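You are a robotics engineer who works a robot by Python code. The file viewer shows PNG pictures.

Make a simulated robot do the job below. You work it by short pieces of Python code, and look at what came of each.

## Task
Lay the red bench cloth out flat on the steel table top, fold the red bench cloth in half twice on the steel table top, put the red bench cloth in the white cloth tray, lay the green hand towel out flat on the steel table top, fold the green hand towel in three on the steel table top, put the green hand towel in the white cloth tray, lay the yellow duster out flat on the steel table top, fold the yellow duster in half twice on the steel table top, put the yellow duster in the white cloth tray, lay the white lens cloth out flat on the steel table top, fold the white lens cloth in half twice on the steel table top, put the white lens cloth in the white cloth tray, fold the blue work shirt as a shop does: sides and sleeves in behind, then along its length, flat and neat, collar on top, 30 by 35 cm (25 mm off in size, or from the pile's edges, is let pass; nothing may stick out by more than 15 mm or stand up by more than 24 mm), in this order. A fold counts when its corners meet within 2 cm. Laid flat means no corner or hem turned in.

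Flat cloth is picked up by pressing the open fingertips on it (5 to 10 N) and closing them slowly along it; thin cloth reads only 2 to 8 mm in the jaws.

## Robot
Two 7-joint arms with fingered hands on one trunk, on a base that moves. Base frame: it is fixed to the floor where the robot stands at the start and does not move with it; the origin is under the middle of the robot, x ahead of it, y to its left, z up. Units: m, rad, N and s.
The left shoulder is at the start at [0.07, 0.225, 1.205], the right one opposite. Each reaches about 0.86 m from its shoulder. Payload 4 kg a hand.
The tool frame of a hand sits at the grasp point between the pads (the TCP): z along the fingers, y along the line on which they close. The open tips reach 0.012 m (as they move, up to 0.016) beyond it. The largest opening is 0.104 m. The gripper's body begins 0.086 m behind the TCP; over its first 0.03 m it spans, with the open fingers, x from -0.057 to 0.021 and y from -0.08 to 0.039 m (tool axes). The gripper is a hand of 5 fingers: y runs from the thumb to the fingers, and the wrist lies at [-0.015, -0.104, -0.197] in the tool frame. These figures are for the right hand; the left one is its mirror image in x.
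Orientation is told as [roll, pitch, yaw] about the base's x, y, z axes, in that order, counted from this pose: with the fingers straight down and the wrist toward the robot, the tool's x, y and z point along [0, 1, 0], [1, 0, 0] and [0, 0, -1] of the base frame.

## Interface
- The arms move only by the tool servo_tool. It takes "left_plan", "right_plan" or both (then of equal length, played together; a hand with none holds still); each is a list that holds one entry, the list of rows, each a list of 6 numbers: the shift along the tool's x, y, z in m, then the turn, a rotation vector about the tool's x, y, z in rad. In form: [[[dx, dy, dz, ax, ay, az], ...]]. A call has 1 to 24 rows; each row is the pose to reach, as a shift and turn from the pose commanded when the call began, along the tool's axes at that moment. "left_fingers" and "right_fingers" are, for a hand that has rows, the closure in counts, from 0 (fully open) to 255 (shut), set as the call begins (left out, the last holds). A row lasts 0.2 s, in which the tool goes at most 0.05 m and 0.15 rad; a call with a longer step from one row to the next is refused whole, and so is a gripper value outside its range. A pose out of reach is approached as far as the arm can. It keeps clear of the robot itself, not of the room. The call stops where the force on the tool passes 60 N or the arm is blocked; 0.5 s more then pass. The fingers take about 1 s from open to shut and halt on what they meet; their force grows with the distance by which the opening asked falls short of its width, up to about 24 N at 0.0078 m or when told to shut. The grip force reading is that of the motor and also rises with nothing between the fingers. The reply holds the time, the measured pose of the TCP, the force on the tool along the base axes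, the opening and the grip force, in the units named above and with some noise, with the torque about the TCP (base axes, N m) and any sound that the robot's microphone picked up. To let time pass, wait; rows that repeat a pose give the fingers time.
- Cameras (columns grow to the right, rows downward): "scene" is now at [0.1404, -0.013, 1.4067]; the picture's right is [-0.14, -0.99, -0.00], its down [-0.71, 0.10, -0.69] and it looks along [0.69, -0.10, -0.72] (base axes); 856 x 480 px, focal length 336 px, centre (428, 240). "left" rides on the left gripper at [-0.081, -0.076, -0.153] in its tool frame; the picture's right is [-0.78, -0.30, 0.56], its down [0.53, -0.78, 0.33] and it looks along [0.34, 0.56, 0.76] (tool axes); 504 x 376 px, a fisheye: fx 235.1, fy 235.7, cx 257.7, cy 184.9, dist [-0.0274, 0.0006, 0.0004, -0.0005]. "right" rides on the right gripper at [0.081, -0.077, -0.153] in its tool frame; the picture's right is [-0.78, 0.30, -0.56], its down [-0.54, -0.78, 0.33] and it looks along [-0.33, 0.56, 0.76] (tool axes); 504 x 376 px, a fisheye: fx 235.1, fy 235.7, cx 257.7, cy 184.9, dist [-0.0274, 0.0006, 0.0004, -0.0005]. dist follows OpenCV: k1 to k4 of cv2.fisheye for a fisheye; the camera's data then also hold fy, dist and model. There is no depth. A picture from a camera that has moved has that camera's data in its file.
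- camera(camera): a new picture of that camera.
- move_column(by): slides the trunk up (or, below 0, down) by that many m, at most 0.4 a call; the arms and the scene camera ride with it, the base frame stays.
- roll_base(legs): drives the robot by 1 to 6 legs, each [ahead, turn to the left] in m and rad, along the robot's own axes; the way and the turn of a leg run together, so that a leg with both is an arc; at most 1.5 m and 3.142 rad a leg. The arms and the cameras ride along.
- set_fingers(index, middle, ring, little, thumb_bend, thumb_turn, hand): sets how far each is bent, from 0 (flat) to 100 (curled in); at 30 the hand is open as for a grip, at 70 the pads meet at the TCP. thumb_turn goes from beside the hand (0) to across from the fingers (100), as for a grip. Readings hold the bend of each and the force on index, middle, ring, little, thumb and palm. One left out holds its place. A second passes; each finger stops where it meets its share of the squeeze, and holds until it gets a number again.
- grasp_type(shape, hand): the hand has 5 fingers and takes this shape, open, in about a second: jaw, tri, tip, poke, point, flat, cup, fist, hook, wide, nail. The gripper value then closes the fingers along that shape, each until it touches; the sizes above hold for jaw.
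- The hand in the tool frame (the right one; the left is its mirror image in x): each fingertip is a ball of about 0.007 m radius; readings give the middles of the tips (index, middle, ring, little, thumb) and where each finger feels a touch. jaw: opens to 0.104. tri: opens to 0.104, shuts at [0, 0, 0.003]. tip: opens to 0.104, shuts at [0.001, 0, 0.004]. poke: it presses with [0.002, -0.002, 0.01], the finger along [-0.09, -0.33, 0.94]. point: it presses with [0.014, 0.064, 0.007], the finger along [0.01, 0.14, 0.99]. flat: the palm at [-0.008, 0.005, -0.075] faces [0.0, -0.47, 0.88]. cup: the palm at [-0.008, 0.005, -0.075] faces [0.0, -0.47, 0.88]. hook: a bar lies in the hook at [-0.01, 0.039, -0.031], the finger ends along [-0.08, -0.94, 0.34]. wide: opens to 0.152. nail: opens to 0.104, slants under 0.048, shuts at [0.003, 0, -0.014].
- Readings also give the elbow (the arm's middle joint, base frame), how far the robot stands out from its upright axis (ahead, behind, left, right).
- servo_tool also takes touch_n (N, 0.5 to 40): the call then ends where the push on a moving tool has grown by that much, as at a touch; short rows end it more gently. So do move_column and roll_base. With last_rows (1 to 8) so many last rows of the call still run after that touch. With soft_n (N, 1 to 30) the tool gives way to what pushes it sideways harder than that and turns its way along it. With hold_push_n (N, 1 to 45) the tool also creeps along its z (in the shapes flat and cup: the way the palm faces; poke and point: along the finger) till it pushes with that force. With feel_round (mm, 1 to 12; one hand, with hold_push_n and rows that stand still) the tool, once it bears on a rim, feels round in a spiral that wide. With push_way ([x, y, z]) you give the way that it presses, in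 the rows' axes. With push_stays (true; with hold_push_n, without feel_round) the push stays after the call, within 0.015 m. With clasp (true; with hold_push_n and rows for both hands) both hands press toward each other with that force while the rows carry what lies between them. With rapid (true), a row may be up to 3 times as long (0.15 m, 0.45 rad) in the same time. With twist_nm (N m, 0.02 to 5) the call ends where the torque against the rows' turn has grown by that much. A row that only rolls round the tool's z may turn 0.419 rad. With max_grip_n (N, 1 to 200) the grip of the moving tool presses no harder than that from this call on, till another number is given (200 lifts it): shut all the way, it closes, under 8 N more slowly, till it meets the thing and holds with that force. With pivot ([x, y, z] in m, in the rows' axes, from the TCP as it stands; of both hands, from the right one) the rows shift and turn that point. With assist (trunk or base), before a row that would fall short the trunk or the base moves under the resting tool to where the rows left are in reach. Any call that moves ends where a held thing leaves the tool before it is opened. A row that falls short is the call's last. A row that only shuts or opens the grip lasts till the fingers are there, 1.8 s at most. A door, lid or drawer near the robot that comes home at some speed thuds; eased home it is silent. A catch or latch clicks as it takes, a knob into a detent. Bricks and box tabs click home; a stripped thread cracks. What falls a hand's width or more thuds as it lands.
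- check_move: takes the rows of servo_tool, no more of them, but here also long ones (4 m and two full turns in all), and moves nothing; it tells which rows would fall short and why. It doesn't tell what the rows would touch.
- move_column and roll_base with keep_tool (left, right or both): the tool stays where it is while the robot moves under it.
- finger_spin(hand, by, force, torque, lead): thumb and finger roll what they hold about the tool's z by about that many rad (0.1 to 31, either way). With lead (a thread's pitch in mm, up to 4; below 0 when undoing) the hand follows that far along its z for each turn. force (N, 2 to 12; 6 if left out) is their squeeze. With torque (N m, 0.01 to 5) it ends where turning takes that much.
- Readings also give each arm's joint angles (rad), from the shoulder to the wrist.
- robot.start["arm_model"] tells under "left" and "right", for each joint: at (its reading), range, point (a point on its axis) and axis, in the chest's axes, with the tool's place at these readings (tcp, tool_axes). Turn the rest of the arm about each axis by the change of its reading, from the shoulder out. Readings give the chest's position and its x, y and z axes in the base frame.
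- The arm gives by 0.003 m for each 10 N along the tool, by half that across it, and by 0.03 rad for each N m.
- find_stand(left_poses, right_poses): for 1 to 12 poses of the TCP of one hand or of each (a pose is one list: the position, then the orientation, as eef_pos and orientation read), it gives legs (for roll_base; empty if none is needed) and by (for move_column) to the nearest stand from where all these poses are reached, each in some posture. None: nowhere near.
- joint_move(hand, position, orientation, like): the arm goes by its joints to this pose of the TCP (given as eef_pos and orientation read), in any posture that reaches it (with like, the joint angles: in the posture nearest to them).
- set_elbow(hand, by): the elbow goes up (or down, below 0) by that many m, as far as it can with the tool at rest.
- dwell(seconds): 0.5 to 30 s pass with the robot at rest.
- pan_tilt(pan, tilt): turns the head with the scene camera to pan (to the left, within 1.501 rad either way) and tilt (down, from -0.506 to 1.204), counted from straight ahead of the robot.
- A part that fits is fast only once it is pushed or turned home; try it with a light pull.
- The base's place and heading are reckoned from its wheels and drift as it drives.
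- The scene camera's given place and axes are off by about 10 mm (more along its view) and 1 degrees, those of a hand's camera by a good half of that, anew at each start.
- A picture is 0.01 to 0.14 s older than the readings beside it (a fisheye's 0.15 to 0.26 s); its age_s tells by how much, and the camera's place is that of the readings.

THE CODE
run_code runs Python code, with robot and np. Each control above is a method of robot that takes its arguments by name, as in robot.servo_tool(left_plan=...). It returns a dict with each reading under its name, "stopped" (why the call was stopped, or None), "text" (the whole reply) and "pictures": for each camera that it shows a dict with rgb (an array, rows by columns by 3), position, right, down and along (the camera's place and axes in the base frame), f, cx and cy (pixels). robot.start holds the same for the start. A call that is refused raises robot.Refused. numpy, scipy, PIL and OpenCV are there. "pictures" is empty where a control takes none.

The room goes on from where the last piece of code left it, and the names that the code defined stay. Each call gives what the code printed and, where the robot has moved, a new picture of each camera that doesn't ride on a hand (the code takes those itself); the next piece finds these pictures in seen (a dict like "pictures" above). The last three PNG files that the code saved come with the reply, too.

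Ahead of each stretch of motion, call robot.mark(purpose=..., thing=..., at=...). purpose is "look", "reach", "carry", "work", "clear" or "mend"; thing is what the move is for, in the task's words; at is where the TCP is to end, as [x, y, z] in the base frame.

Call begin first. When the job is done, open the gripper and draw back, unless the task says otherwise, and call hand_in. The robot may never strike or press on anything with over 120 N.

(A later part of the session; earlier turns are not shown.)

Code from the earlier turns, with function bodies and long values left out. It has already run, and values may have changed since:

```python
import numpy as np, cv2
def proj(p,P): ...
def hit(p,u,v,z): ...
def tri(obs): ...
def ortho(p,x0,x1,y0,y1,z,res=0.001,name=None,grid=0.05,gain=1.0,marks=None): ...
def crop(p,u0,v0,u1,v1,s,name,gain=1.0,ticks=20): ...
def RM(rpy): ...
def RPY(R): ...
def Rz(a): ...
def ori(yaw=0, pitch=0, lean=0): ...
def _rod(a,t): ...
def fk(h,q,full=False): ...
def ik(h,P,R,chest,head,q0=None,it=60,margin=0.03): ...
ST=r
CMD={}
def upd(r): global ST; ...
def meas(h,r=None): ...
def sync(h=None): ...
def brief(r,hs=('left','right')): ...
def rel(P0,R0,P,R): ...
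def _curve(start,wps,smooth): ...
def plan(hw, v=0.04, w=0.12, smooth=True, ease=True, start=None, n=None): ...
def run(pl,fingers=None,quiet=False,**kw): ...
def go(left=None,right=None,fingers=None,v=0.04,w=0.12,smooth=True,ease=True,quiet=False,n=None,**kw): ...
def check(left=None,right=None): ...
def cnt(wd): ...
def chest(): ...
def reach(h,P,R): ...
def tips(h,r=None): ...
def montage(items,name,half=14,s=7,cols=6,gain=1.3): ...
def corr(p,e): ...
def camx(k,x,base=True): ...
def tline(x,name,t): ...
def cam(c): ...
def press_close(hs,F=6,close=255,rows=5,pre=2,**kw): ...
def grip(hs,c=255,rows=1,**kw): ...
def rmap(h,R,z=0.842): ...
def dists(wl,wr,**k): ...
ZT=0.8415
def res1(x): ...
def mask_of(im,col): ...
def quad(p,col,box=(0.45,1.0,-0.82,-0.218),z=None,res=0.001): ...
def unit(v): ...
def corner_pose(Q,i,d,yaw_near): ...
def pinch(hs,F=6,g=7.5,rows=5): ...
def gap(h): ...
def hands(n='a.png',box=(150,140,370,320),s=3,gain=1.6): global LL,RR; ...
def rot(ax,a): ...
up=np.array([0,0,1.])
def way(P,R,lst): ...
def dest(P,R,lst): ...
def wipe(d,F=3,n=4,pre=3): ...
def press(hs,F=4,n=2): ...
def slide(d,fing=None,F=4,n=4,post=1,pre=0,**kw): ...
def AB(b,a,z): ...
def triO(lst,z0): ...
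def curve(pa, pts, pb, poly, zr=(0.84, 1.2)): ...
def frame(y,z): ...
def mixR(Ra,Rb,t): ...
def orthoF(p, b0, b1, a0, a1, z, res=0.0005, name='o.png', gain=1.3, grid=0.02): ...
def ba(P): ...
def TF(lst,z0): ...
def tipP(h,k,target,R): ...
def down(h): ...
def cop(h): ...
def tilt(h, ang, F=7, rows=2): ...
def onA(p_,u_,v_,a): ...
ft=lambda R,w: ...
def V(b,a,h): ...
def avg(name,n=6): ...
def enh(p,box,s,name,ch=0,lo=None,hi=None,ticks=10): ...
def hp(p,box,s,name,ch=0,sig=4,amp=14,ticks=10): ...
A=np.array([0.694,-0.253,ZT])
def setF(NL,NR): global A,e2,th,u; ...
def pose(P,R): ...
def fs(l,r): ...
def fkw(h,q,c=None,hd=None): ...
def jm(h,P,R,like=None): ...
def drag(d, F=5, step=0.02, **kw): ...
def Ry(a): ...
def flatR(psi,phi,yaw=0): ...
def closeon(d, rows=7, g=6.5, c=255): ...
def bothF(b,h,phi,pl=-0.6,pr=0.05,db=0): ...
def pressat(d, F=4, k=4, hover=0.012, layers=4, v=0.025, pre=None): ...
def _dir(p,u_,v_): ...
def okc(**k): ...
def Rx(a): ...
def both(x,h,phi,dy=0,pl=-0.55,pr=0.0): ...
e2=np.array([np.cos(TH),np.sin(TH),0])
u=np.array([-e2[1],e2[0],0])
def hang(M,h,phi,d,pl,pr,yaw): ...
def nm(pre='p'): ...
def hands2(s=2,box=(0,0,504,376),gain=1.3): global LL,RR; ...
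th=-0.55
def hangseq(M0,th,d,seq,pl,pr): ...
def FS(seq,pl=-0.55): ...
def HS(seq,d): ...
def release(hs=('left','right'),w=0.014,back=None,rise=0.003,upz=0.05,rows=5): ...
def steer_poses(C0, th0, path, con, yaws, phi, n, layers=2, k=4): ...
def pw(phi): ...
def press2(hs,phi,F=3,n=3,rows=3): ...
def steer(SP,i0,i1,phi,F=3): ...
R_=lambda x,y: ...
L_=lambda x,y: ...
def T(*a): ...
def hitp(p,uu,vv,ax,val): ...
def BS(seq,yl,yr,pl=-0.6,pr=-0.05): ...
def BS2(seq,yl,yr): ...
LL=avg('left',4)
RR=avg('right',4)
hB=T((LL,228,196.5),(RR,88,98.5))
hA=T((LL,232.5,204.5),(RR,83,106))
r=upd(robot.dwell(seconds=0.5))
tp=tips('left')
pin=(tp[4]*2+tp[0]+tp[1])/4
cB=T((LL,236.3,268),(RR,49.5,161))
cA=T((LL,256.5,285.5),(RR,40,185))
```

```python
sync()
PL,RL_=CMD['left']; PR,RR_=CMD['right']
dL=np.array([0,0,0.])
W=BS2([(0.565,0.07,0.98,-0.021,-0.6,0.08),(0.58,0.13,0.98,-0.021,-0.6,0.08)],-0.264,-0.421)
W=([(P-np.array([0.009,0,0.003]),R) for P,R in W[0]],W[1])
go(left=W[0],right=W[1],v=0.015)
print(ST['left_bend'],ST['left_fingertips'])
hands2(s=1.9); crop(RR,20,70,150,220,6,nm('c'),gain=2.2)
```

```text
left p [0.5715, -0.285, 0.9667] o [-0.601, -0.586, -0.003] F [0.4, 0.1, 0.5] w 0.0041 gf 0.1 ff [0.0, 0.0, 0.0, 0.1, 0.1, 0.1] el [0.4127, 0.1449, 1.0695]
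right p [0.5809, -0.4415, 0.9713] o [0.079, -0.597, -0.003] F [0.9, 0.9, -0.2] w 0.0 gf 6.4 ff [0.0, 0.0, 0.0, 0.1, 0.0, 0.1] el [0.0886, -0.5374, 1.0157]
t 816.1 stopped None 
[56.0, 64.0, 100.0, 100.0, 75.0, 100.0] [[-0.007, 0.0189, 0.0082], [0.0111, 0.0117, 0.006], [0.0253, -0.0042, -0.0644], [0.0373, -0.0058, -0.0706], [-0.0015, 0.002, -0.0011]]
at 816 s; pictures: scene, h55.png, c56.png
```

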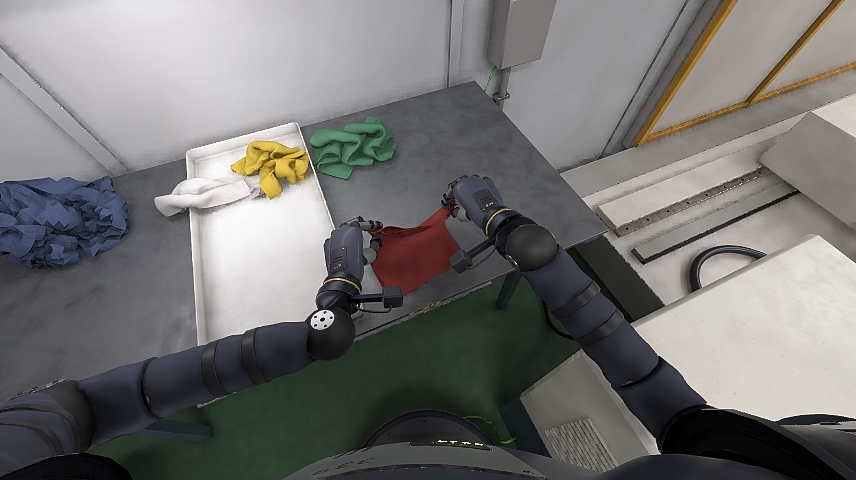

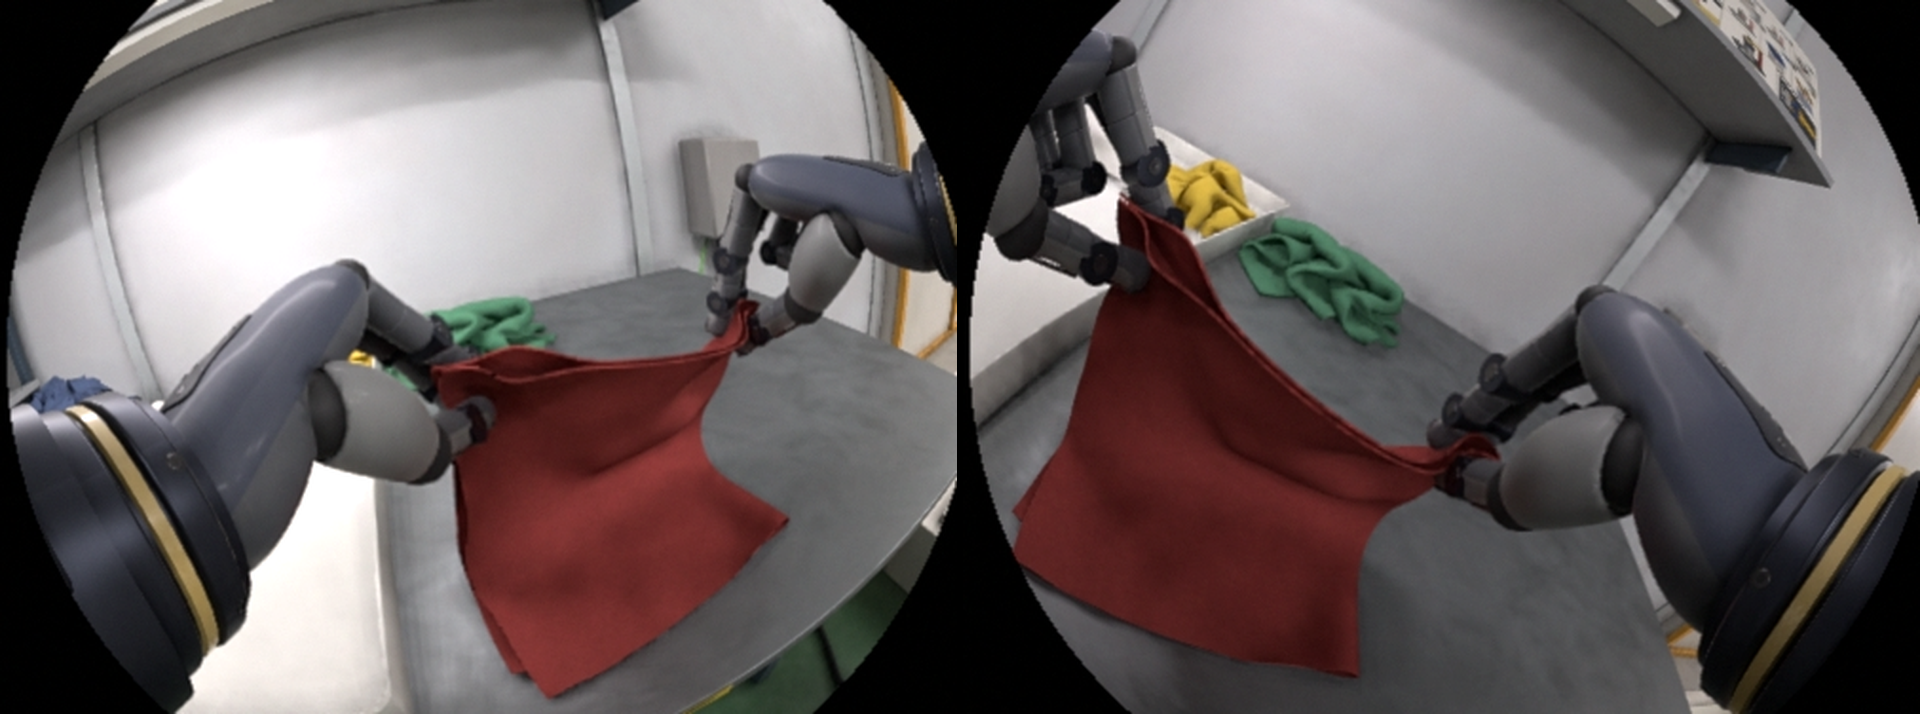

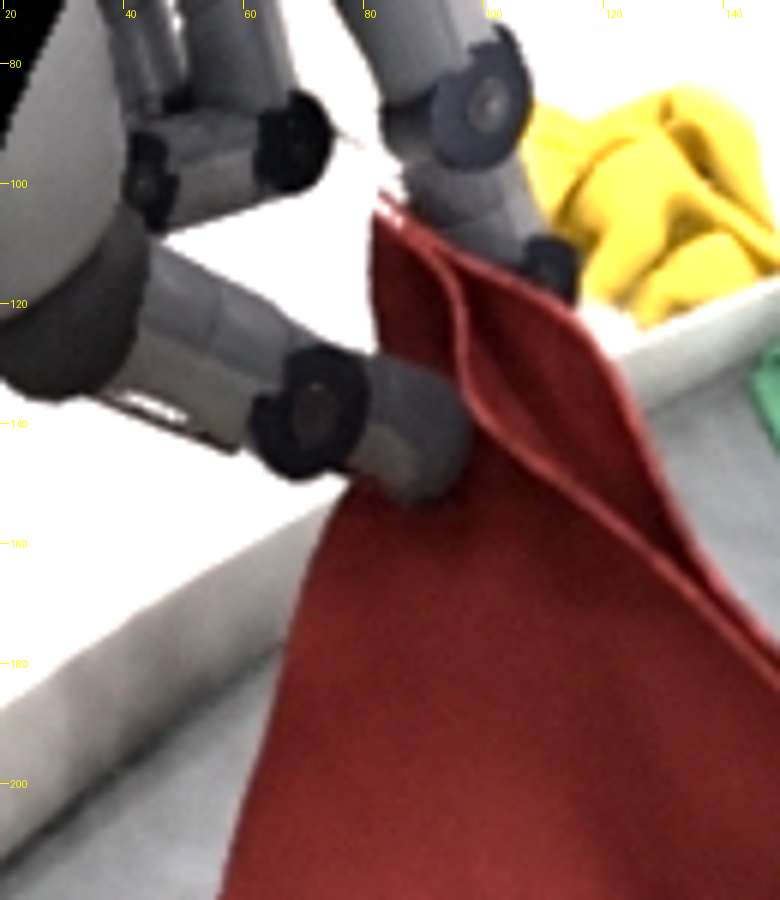

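```python
off=np.array([0.009,0,0.003])
def BS3(seq):
    W=BS2(seq,-0.264,-0.421); return [(P-off,R) for P,R in W[0]],W[1]
W1=BS3([(0.53,0.195,0.92,-0.021,-0.65,0.12),(0.478,0.245,0.85,-0.024,-0.7,0.2)])
W2=BS3([(0.50,0.212,0.88,-0.023,-0.68,0.17),(0.565,0.155,0.95,-0.022,-0.62,0.1),(0.635,0.096,1.0,-0.021,-0.6,0.08)])
if okc(left=W1[0]+W2[0],right=W1[1]+W2[1]):
    go(left=W1[0],right=W1[1],v=0.02)
    upd(robot.dwell(seconds=0.6)); hands2(s=1.9)
    robot.mark(purpose='work',thing='red bench cloth',at=[float(x) for x in W2[1][-1][0]])
    go(left=W2[0],right=W2[1],v=0.022)
    hands2(s=1.9); p=avg('scene',4); ortho(p,0.43,0.68,-0.5,-0.22,ZT+0.003,name=nm('o'),res=0.0003,gain=1.6)
```

```text
left p [0.4704, -0.2907, 1.083] o [-0.696, -0.718, -0.004] F [-0.4, 0.4, -0.2] w 0.0041 gf 0.1 ff [0.0, 0.1, 0.0, 0.1, 0.0, 0.0] el [0.3943, 0.1377, 1.0545]
right p [0.48, -0.4449, 1.0856] o [0.201, -0.723, -0.005] F [-0.3, -0.7, 0.2] w 0.0 gf 6.3 ff [0.1, 0.1, 0.1, 0.1, 0.0, 0.0] el [-0.0021, -0.5876, 1.0582]
t 818.6 stopped None 
left p [0.6269, -0.2856, 0.9329] o [-0.602, -0.567, 0.001] F [-0.2, 0.0, 0.4] w 0.0041 gf 0.0 ff [0.0, 0.0, 0.0, 0.1, 0.0, 0.1] el [0.4282, 0.14, 1.0787]
right p [0.6358, -0.442, 0.9376] o [0.078, -0.577, -0.002] F [0.2, 0.0, 0.4] w 0.0 gf 6.1 ff [0.1, 0.0, 0.0, 0.0, 0.0, 0.0] el [0.14, -0.5243, 1.0113]
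t 823.2 stopped None
at 823 s; pictures: scene, h57.png, h58.png, o59.png
```

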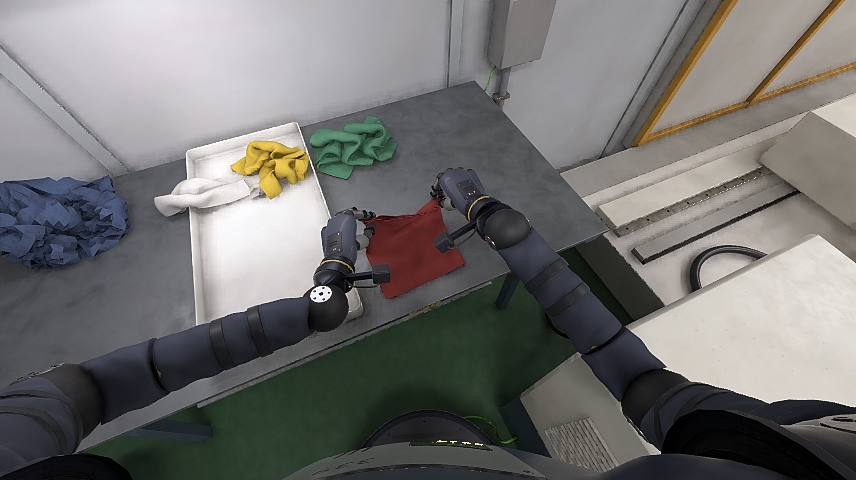

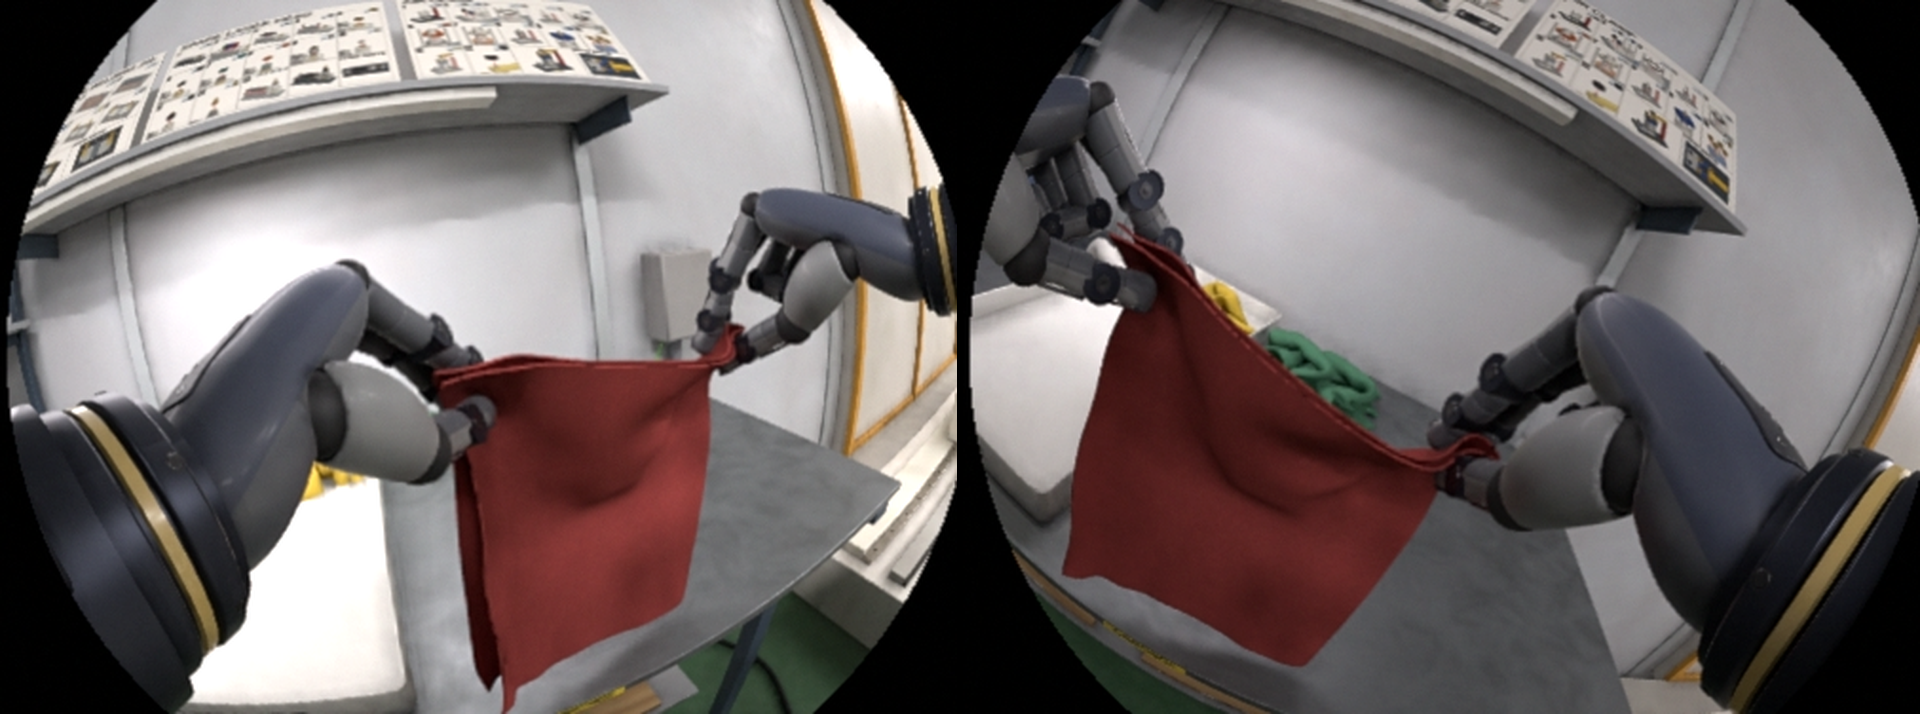

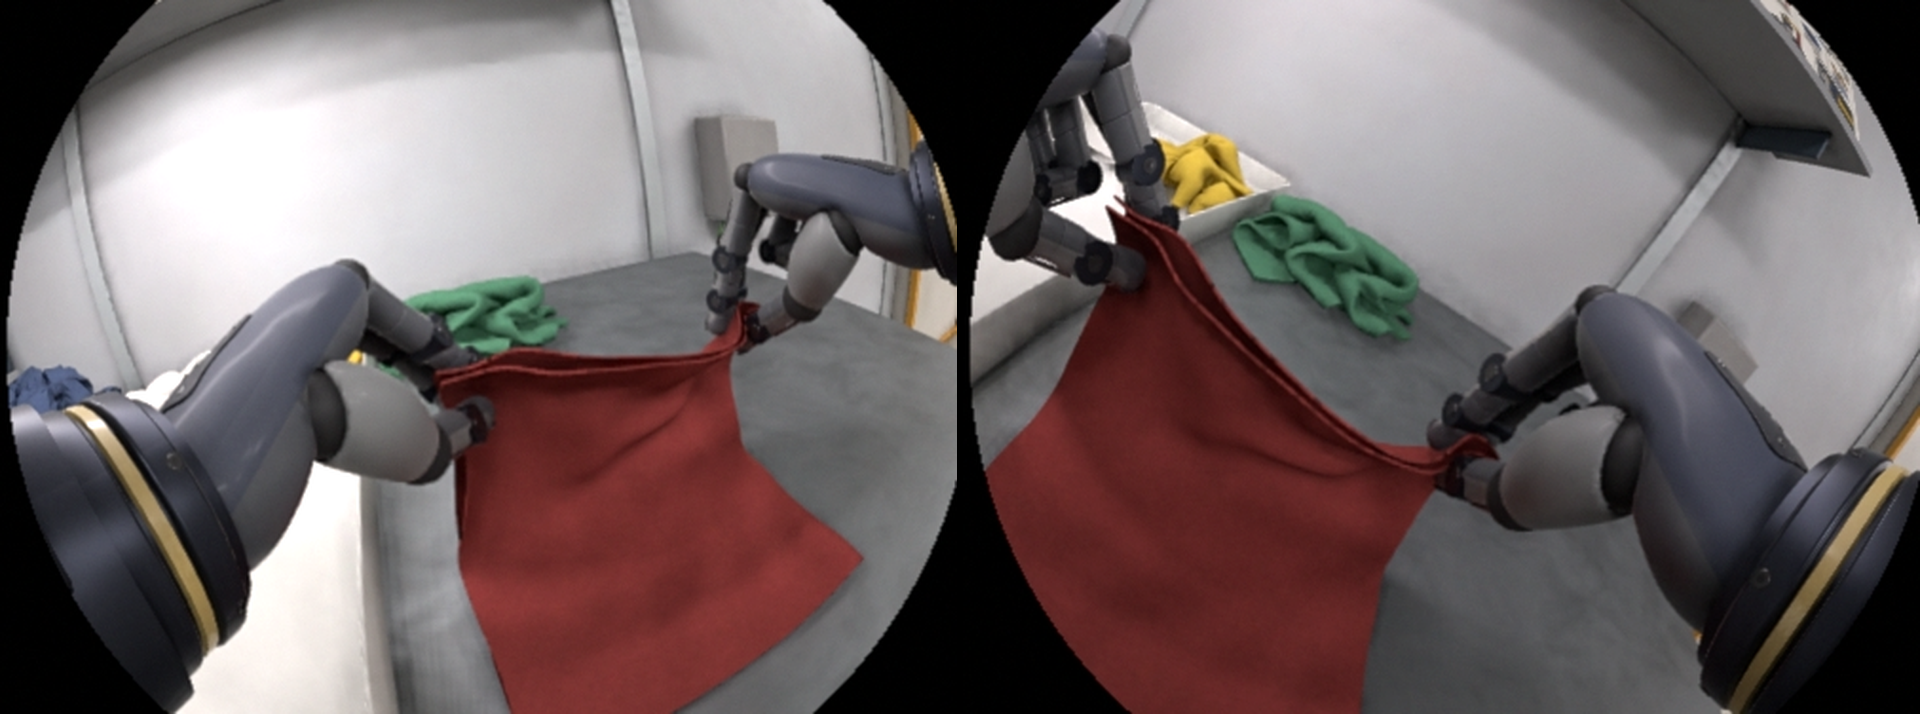

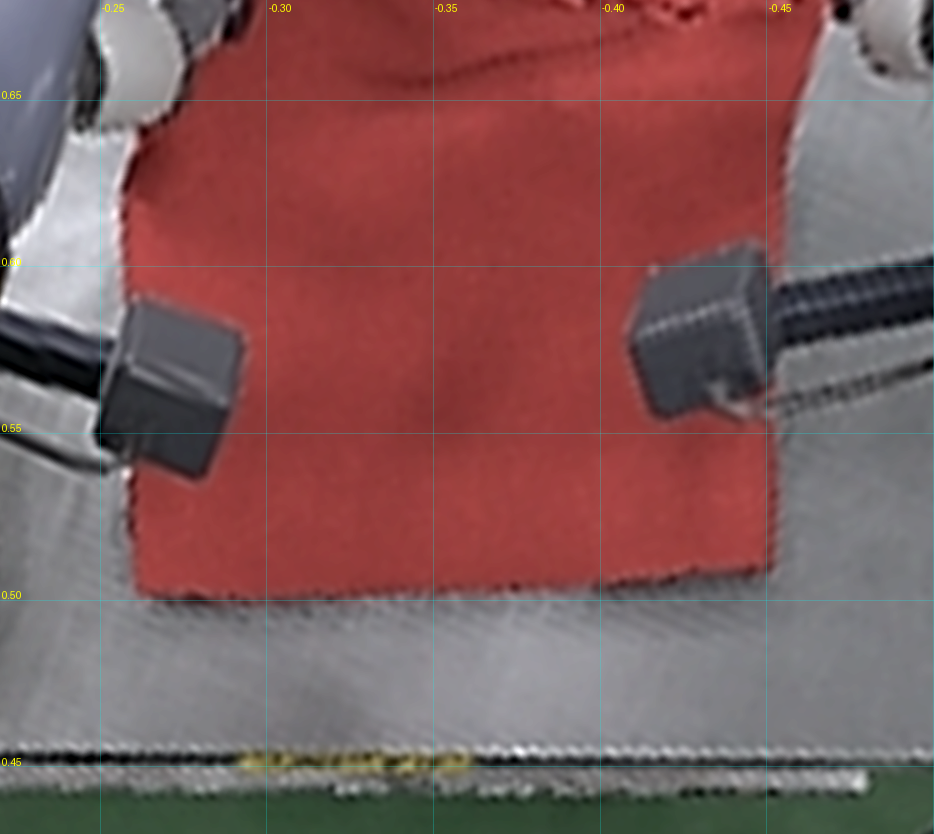

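```python
setF(np.array([0.501,-0.260,ZT]),np.array([0.509,-0.452,ZT]))
aL,aR=-0.019,-0.177
def FS2(seq,dl=0.0,dr=0.0,dhl=0.0,pl=-0.6,pr=0.08):
    WL=[(AB(b+dl,aL,ZT+h_+dhl),flatR(pl,ph,th)) for b,h_,ph in seq]; WR=[(AB(b+dr,aR,ZT+h_),flatR(pr,ph,th)) for b,h_,ph in seq]; return WL,WR
WL,WR=FS2([(0.115,0.095,1.0),(0.085,0.089,1.0),(0.058,0.07,0.98),(0.04,0.046,0.95)],dl=-0.001,dhl=-0.008)
if okc(left=WL,right=WR):
    go(left=WL,right=WR,v=0.018)
    LL=avg('left',4);RR=avg('right',4); q=proj(LL,np.array([A]))[0]; crop(LL,int(q[0])-50,min(int(q[1])-60,276),int(q[0])+60,min(int(q[1])+40,376),9,nm('c'),gain=2)
    q=proj(RR,np.array([A]))[0]; crop(RR,max(0,int(q[0])-40),int(q[1])-50,max(0,int(q[0])-40)+100,int(q[1])+40,9,nm('c'),gain=2.5)
    hands2(s=1.9)
```

```text
A [ 0.501  -0.26    0.8415] th 0.042 len 0.1922
left p [0.5414, -0.278, 0.8801] o [-0.605, -0.617, 0.044] F [0.7, -0.7, 0.5] w 0.0041 gf 0.1 ff [0.1, 0.1, 0.0, 0.0, 0.0, 0.1] el [0.3812, 0.1331, 1.0425]
right p [0.5486, -0.4363, 0.8874] o [0.078, -0.618, 0.046] F [0.4, 0.1, 0.5] w 0.0 gf 6.6 ff [0.1, 0.1, 0.1, 0.0, 0.1, 0.1] el [0.0473, -0.5242, 1.016]
t 825.6 stopped None
at 826 s; pictures: scene, c60.png, c61.png, h62.png
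```

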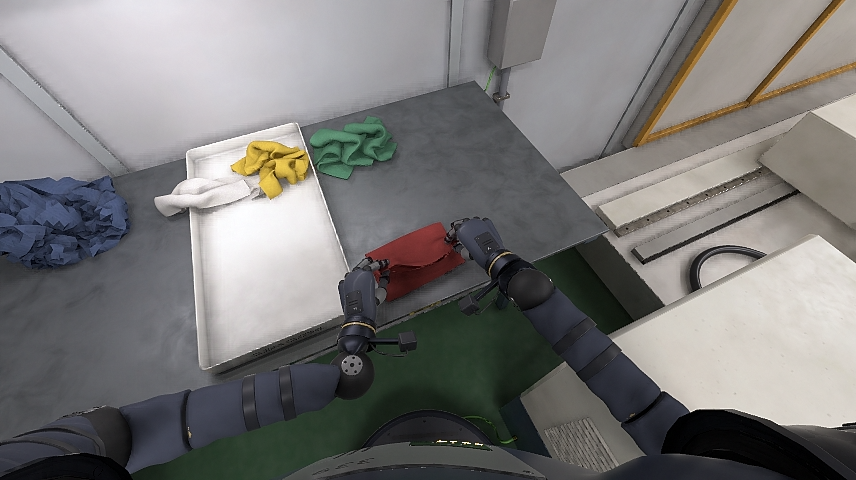

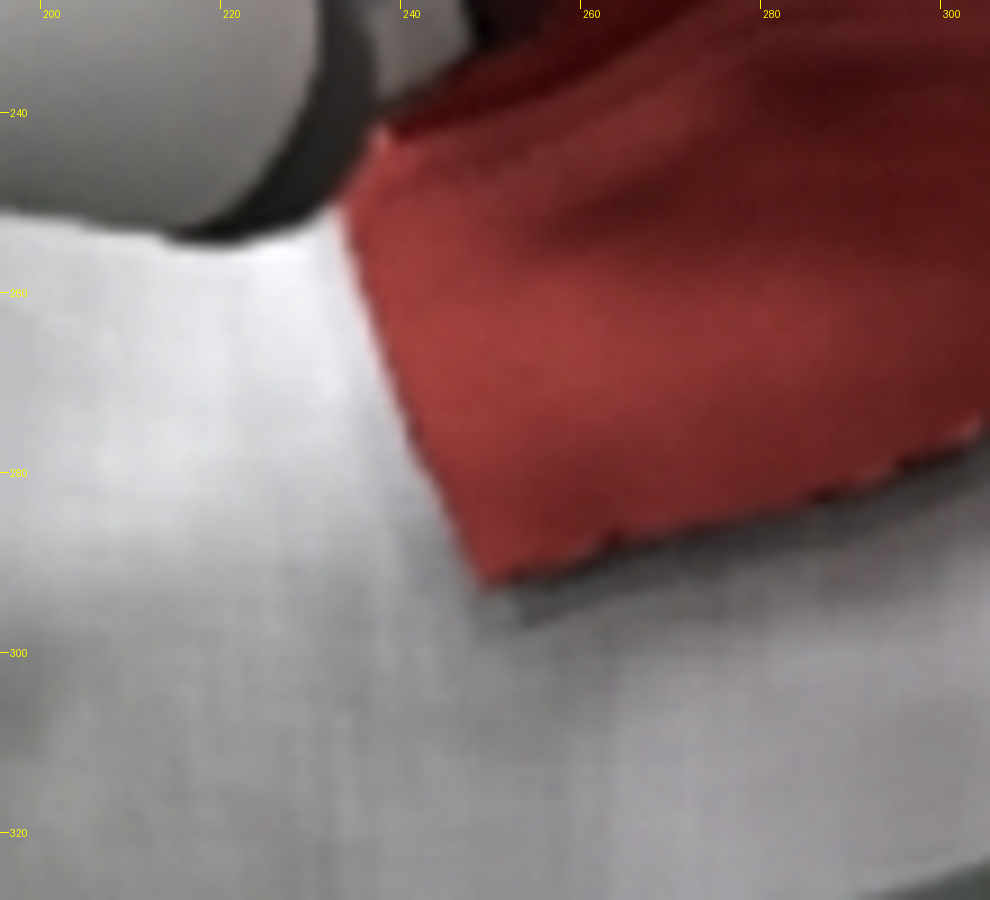

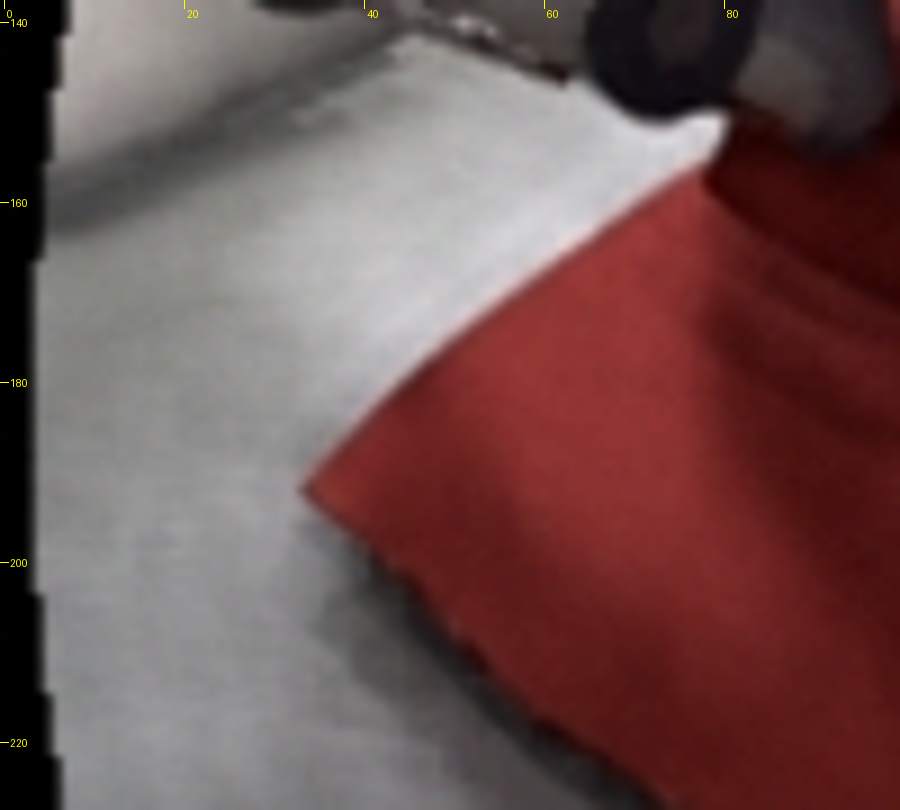

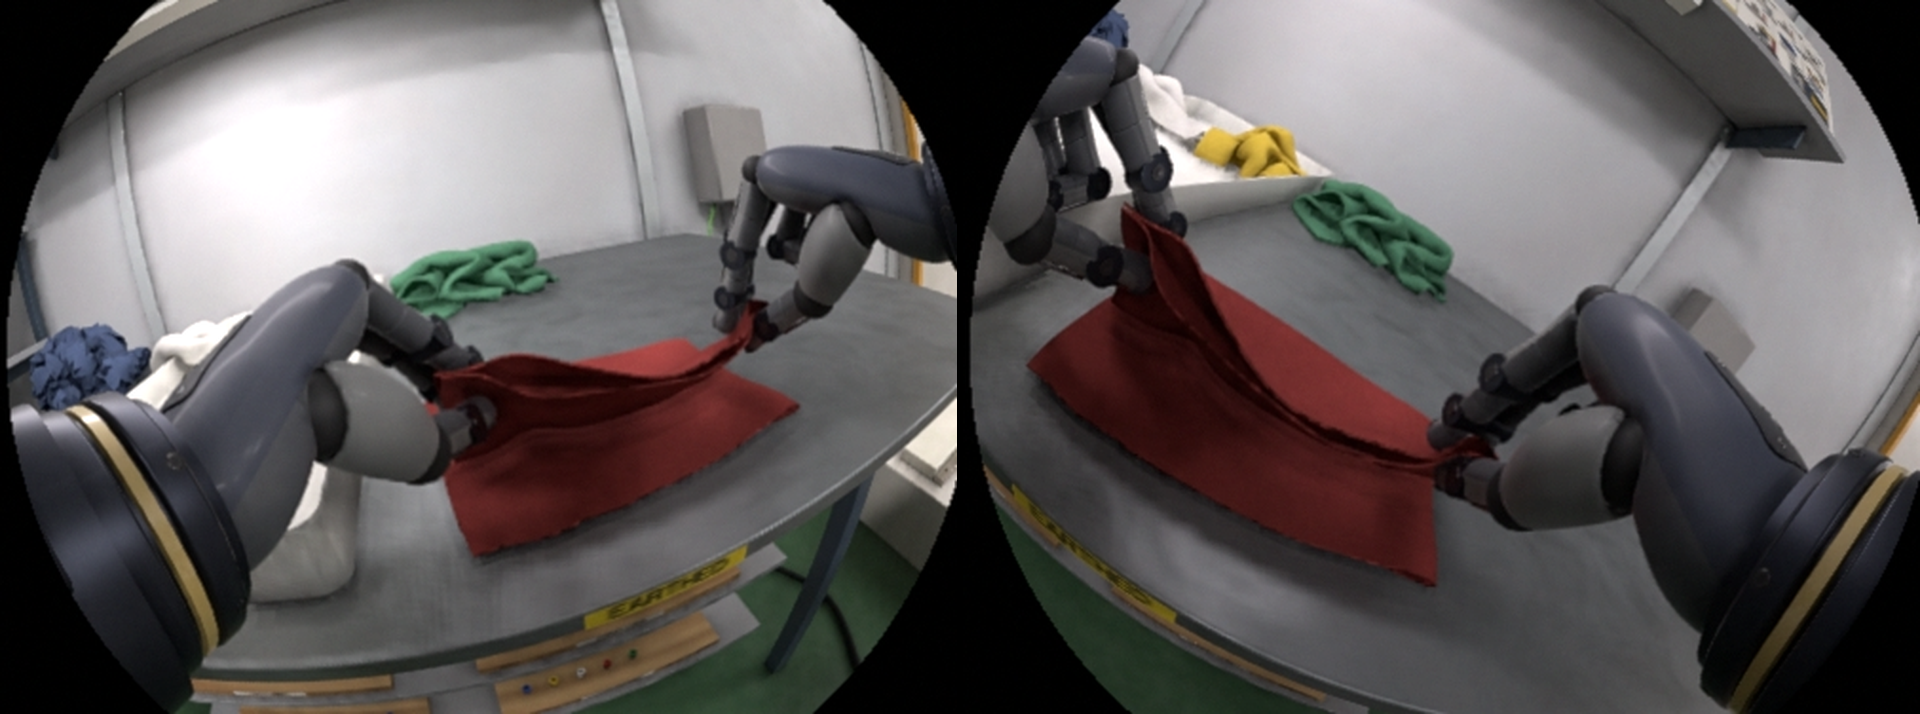

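```python
cA=T((LL,249.5,293),(RR,33,192)); cR=T(L_(799,406),R_(1436,586)); setF(cA,cR)
a=(AB(0.028,-0.019,ZT+0.019),flatR(-0.6,0.93,th)); c=(AB(0.021,-0.176,ZT+0.022),flatR(0.08,0.93,th))
go(left=[a],right=[c],v=0.012,quiet=True)
robot.mark(purpose='clear',thing='red bench cloth',at=[float(x) for x in c[0]-e2*0.04+up*0.06])
aa={}
for h,rs in (('left',0.007),('right',0.003)):
    P,R=CMD[h]; aa[h+'_plan']=[[rel(P,R,P+up*rs*min(1,(k+1)/2),R) for k in range(5)]]; aa[h+'_fingers']=cnt(0.015)
r=upd(robot.servo_tool(**aa,max_grip_n=6.5)); sync(); brief(r,['left','right']); print(gap('left'),gap('right'),r['left_shape'],r['left_bend'])
hands2(s=1.9)
```

```text
[ 0.4966 -0.2613  0.841 ] [0.0006, 0.0006]
[ 0.5182 -0.4588  0.8372] [0.0, 0.0]
A [ 0.4966 -0.2613  0.8415] th 0.109 len 0.1987
left p [0.5262, -0.2793, 0.8675] o [-0.601, -0.637, 0.11] F [-0.3, -0.3, 0.2] w 0.0153 gf 0.0 ff [0.0, 0.0, 0.0, 0.0, 0.0, 0.1] el [0.3633, 0.1195, 1.0319]
right p [0.5383, -0.4345, 0.8654] o [0.079, -0.638, 0.104] F [-0.4, 0.3, -0.6] w 0.0154 gf 0.1 ff [0.0, 0.0, 0.0, 0.0, 0.0, 0.0] el [0.041, -0.5399, 1.0204]
t 828.2 stopped None 
[0.0318, 0.0326] [0.033, 0.0324] tri [64.0, 65.0, 95.0, 95.0, 64.0, 100.0]
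at 828 s; pictures: scene, h63.png
```

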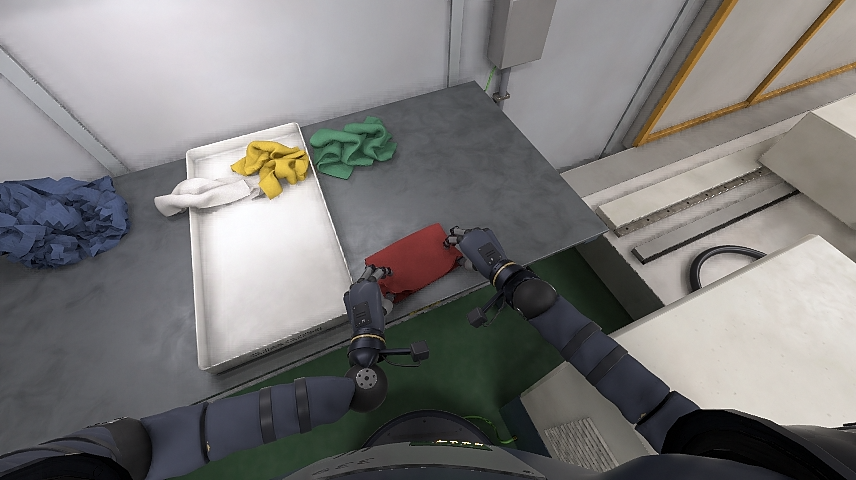

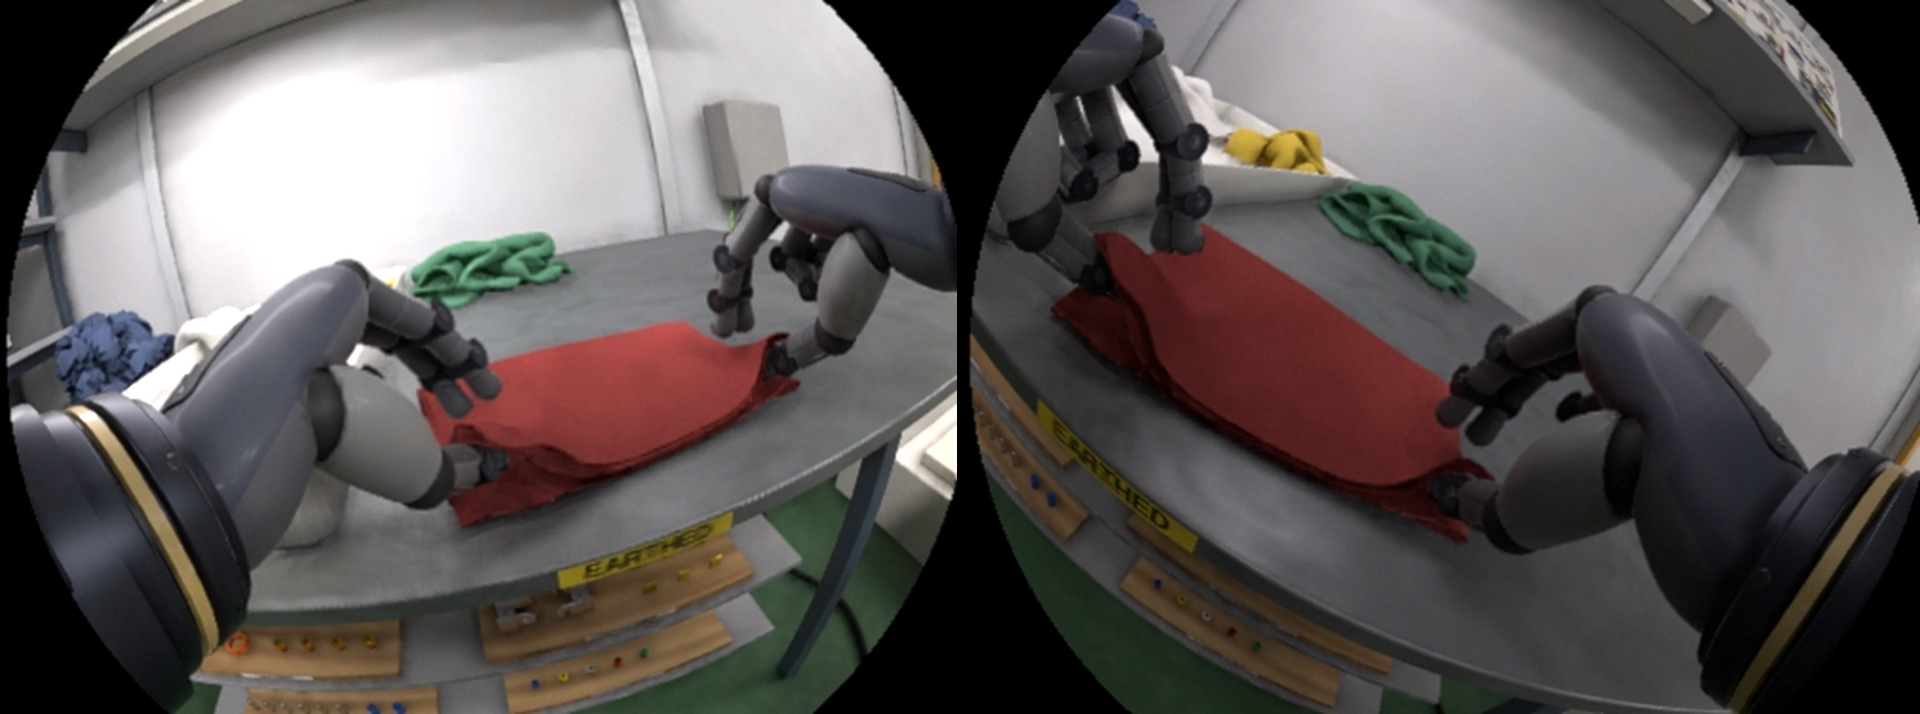

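```python
W={}
for h,sg in (('left',0.3),('right',-1)):
    P,R=CMD[h]; W[h]=[(P-e2*0.02+up*0.002+u*sg*0.003,R),(P-e2*0.042+up*0.012+u*sg*0.006,R),(P-e2*0.055+up*0.06+u*sg*0.008,R)]
go(**W,v=0.016)
hands2(s=1.9); p=avg('scene',4); ortho(p,0.43,0.68,-0.5,-0.22,ZT+0.006,name=nm('o'),res=0.0003,gain=1.6)
```

```text
left p [0.4734, -0.2798, 0.9253] o [-0.599, -0.634, 0.107] F [0.7, -0.3, 0.0] w 0.0153 gf 0.1 ff [0.1, 0.0, 0.1, 0.0, 0.0, 0.0] el [0.3469, 0.1265, 1.0265]
right p [0.4828, -0.4489, 0.9259] o [0.079, -0.638, 0.104] F [0.1, 0.0, -0.3] w 0.0153 gf 0.1 ff [0.1, 0.0, 0.1, 0.1, 0.1, 0.0] el [-0.0182, -0.5652, 1.0484]
t 830.2 stopped None
at 830 s; pictures: scene, h64.png, o65.png
```

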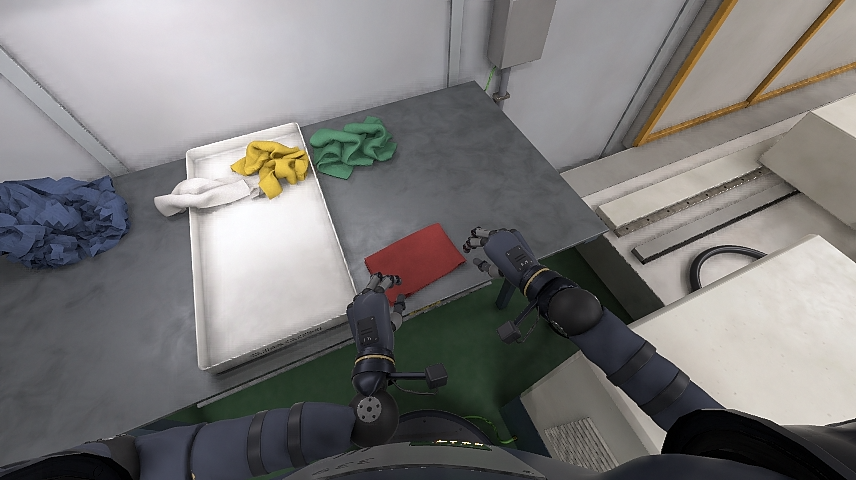

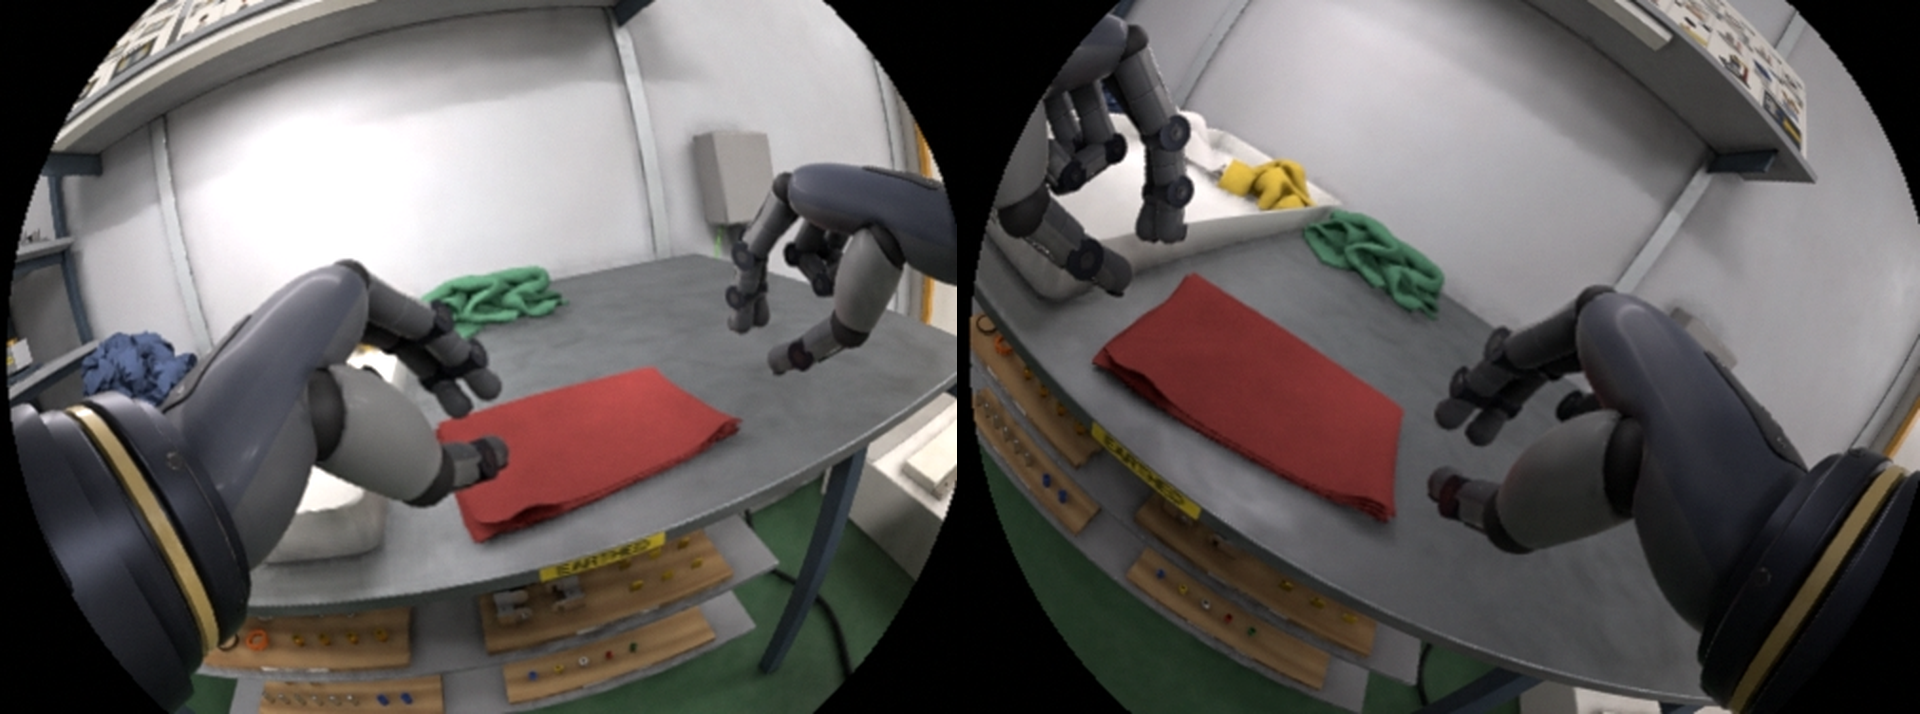

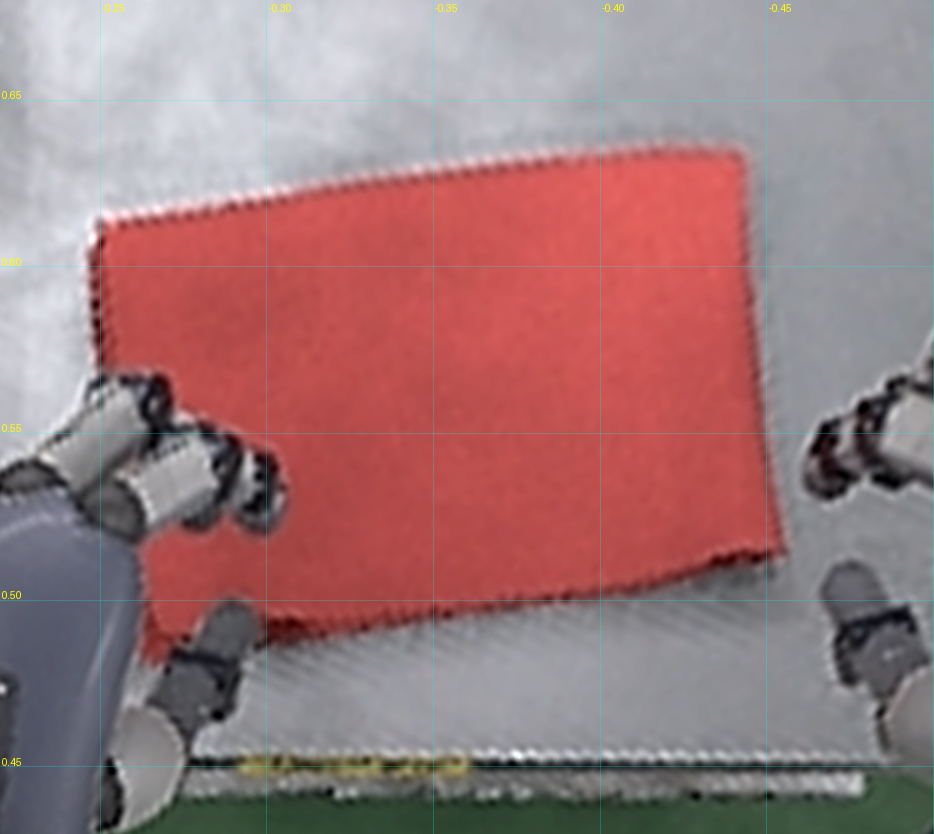

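```python
Q=np.array([[0.485,-0.263],[0.515,-0.456],[0.634,-0.443],[0.612,-0.249]]); C0=Q.mean(0); d_=(Q[0]-Q[1])+(Q[3]-Q[2]); th0=np.arctan2(d_[1],d_[0])-np.pi/2; print(C0,th0)
LL=avg('left',4); crop(LL,230,250,310,300,11,nm('c'),gain=2.2)
con={'left':(0.022,0.058),'right':(0.012,-0.062)}
SP=steer_poses(C0,th0,[(0.481,-0.345,0.0)],con,{'left':(-0.7,-0.75),'right':(0.35,0.3)},1.15,7,layers=5)
pre={h:[(SP[h][0][0]+up*0.035,SP[h][0][1]),(SP[h][0][0]+up*0.006,SP[h][0][1])] for h in SP}
ok=okc(left=pre['left']+SP['left'][1::2],right=pre['right']+SP['right'][1::2]); print(ok)
if ok:
    robot.mark(purpose='reach',thing='red bench cloth',at=[float(x) for x in SP['right'][0][0]])
    go(**pre,v=0.025,quiet=True); press2(['left','right'],1.15,F=3)
    robot.mark(purpose='carry',thing='red bench cloth',at=[float(x) for x in SP['right'][-1][0]])
    steer(SP,0,7,1.15)
    hands2(s=1.9); p=cam('scene'); crop(p,340,220,520,360,5,nm('c'),gain=1.4)
```

```text
[ 0.5615 -0.3528] 0.13356693218462912
True
press [([0.5873, -0.2999, 0.8661], [-0.3, -0.8, -0.3], [0.1, 0.0, 0.0, 0.0, 0.0, 0.1]), ([0.595, -0.4074, 0.8671], [0.1, 0.9, 0.2], [0.0, 0.0, 0.0, 0.0, 0.0, 0.1])]
press [([0.5862, -0.2993, 0.8623], [0.2, 0.1, 0.2], [0.1, 0.1, 0.0, 0.0, 0.0, 0.0]), ([0.596, -0.4067, 0.8625], [0.4, -1.2, -1.1], [0.0, 0.1, 0.1, 0.0, 0.0, 0.0])]
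press [([0.5856, -0.2998, 0.8612], [-0.2, 0.1, 2.1], [0.0, 0.0, 0.1, 0.1, 0.0, 0.0]), ([0.5953, -0.4068, 0.8599], [-0.4, -0.4, 2.0], [0.1, 0.0, 0.0, 0.0, 0.0, 0.1])]
left p [0.5133, -0.2947, 0.8605] o [0.001, -0.426, -0.747] F [0.8, 0.9, 4.5] w 0.0162 gf 0.0 ff [0.0, 0.0, 0.1, 0.1, 0.0, 0.0] el [0.4284, 0.1382, 1.0742]
right p [0.5076, -0.4009, 0.8601] o [0.0, -0.426, 0.304] F [0.6, 0.8, 4.4] w 0.0154 gf 0.2 ff [0.0, 0.1, 0.1, 0.0, 0.1, 0.1] el [0.0551, -0.5825, 1.0397]
t 837.6 stopped None
at 838 s; pictures: scene, c66.png, h67.png, c68.png
```

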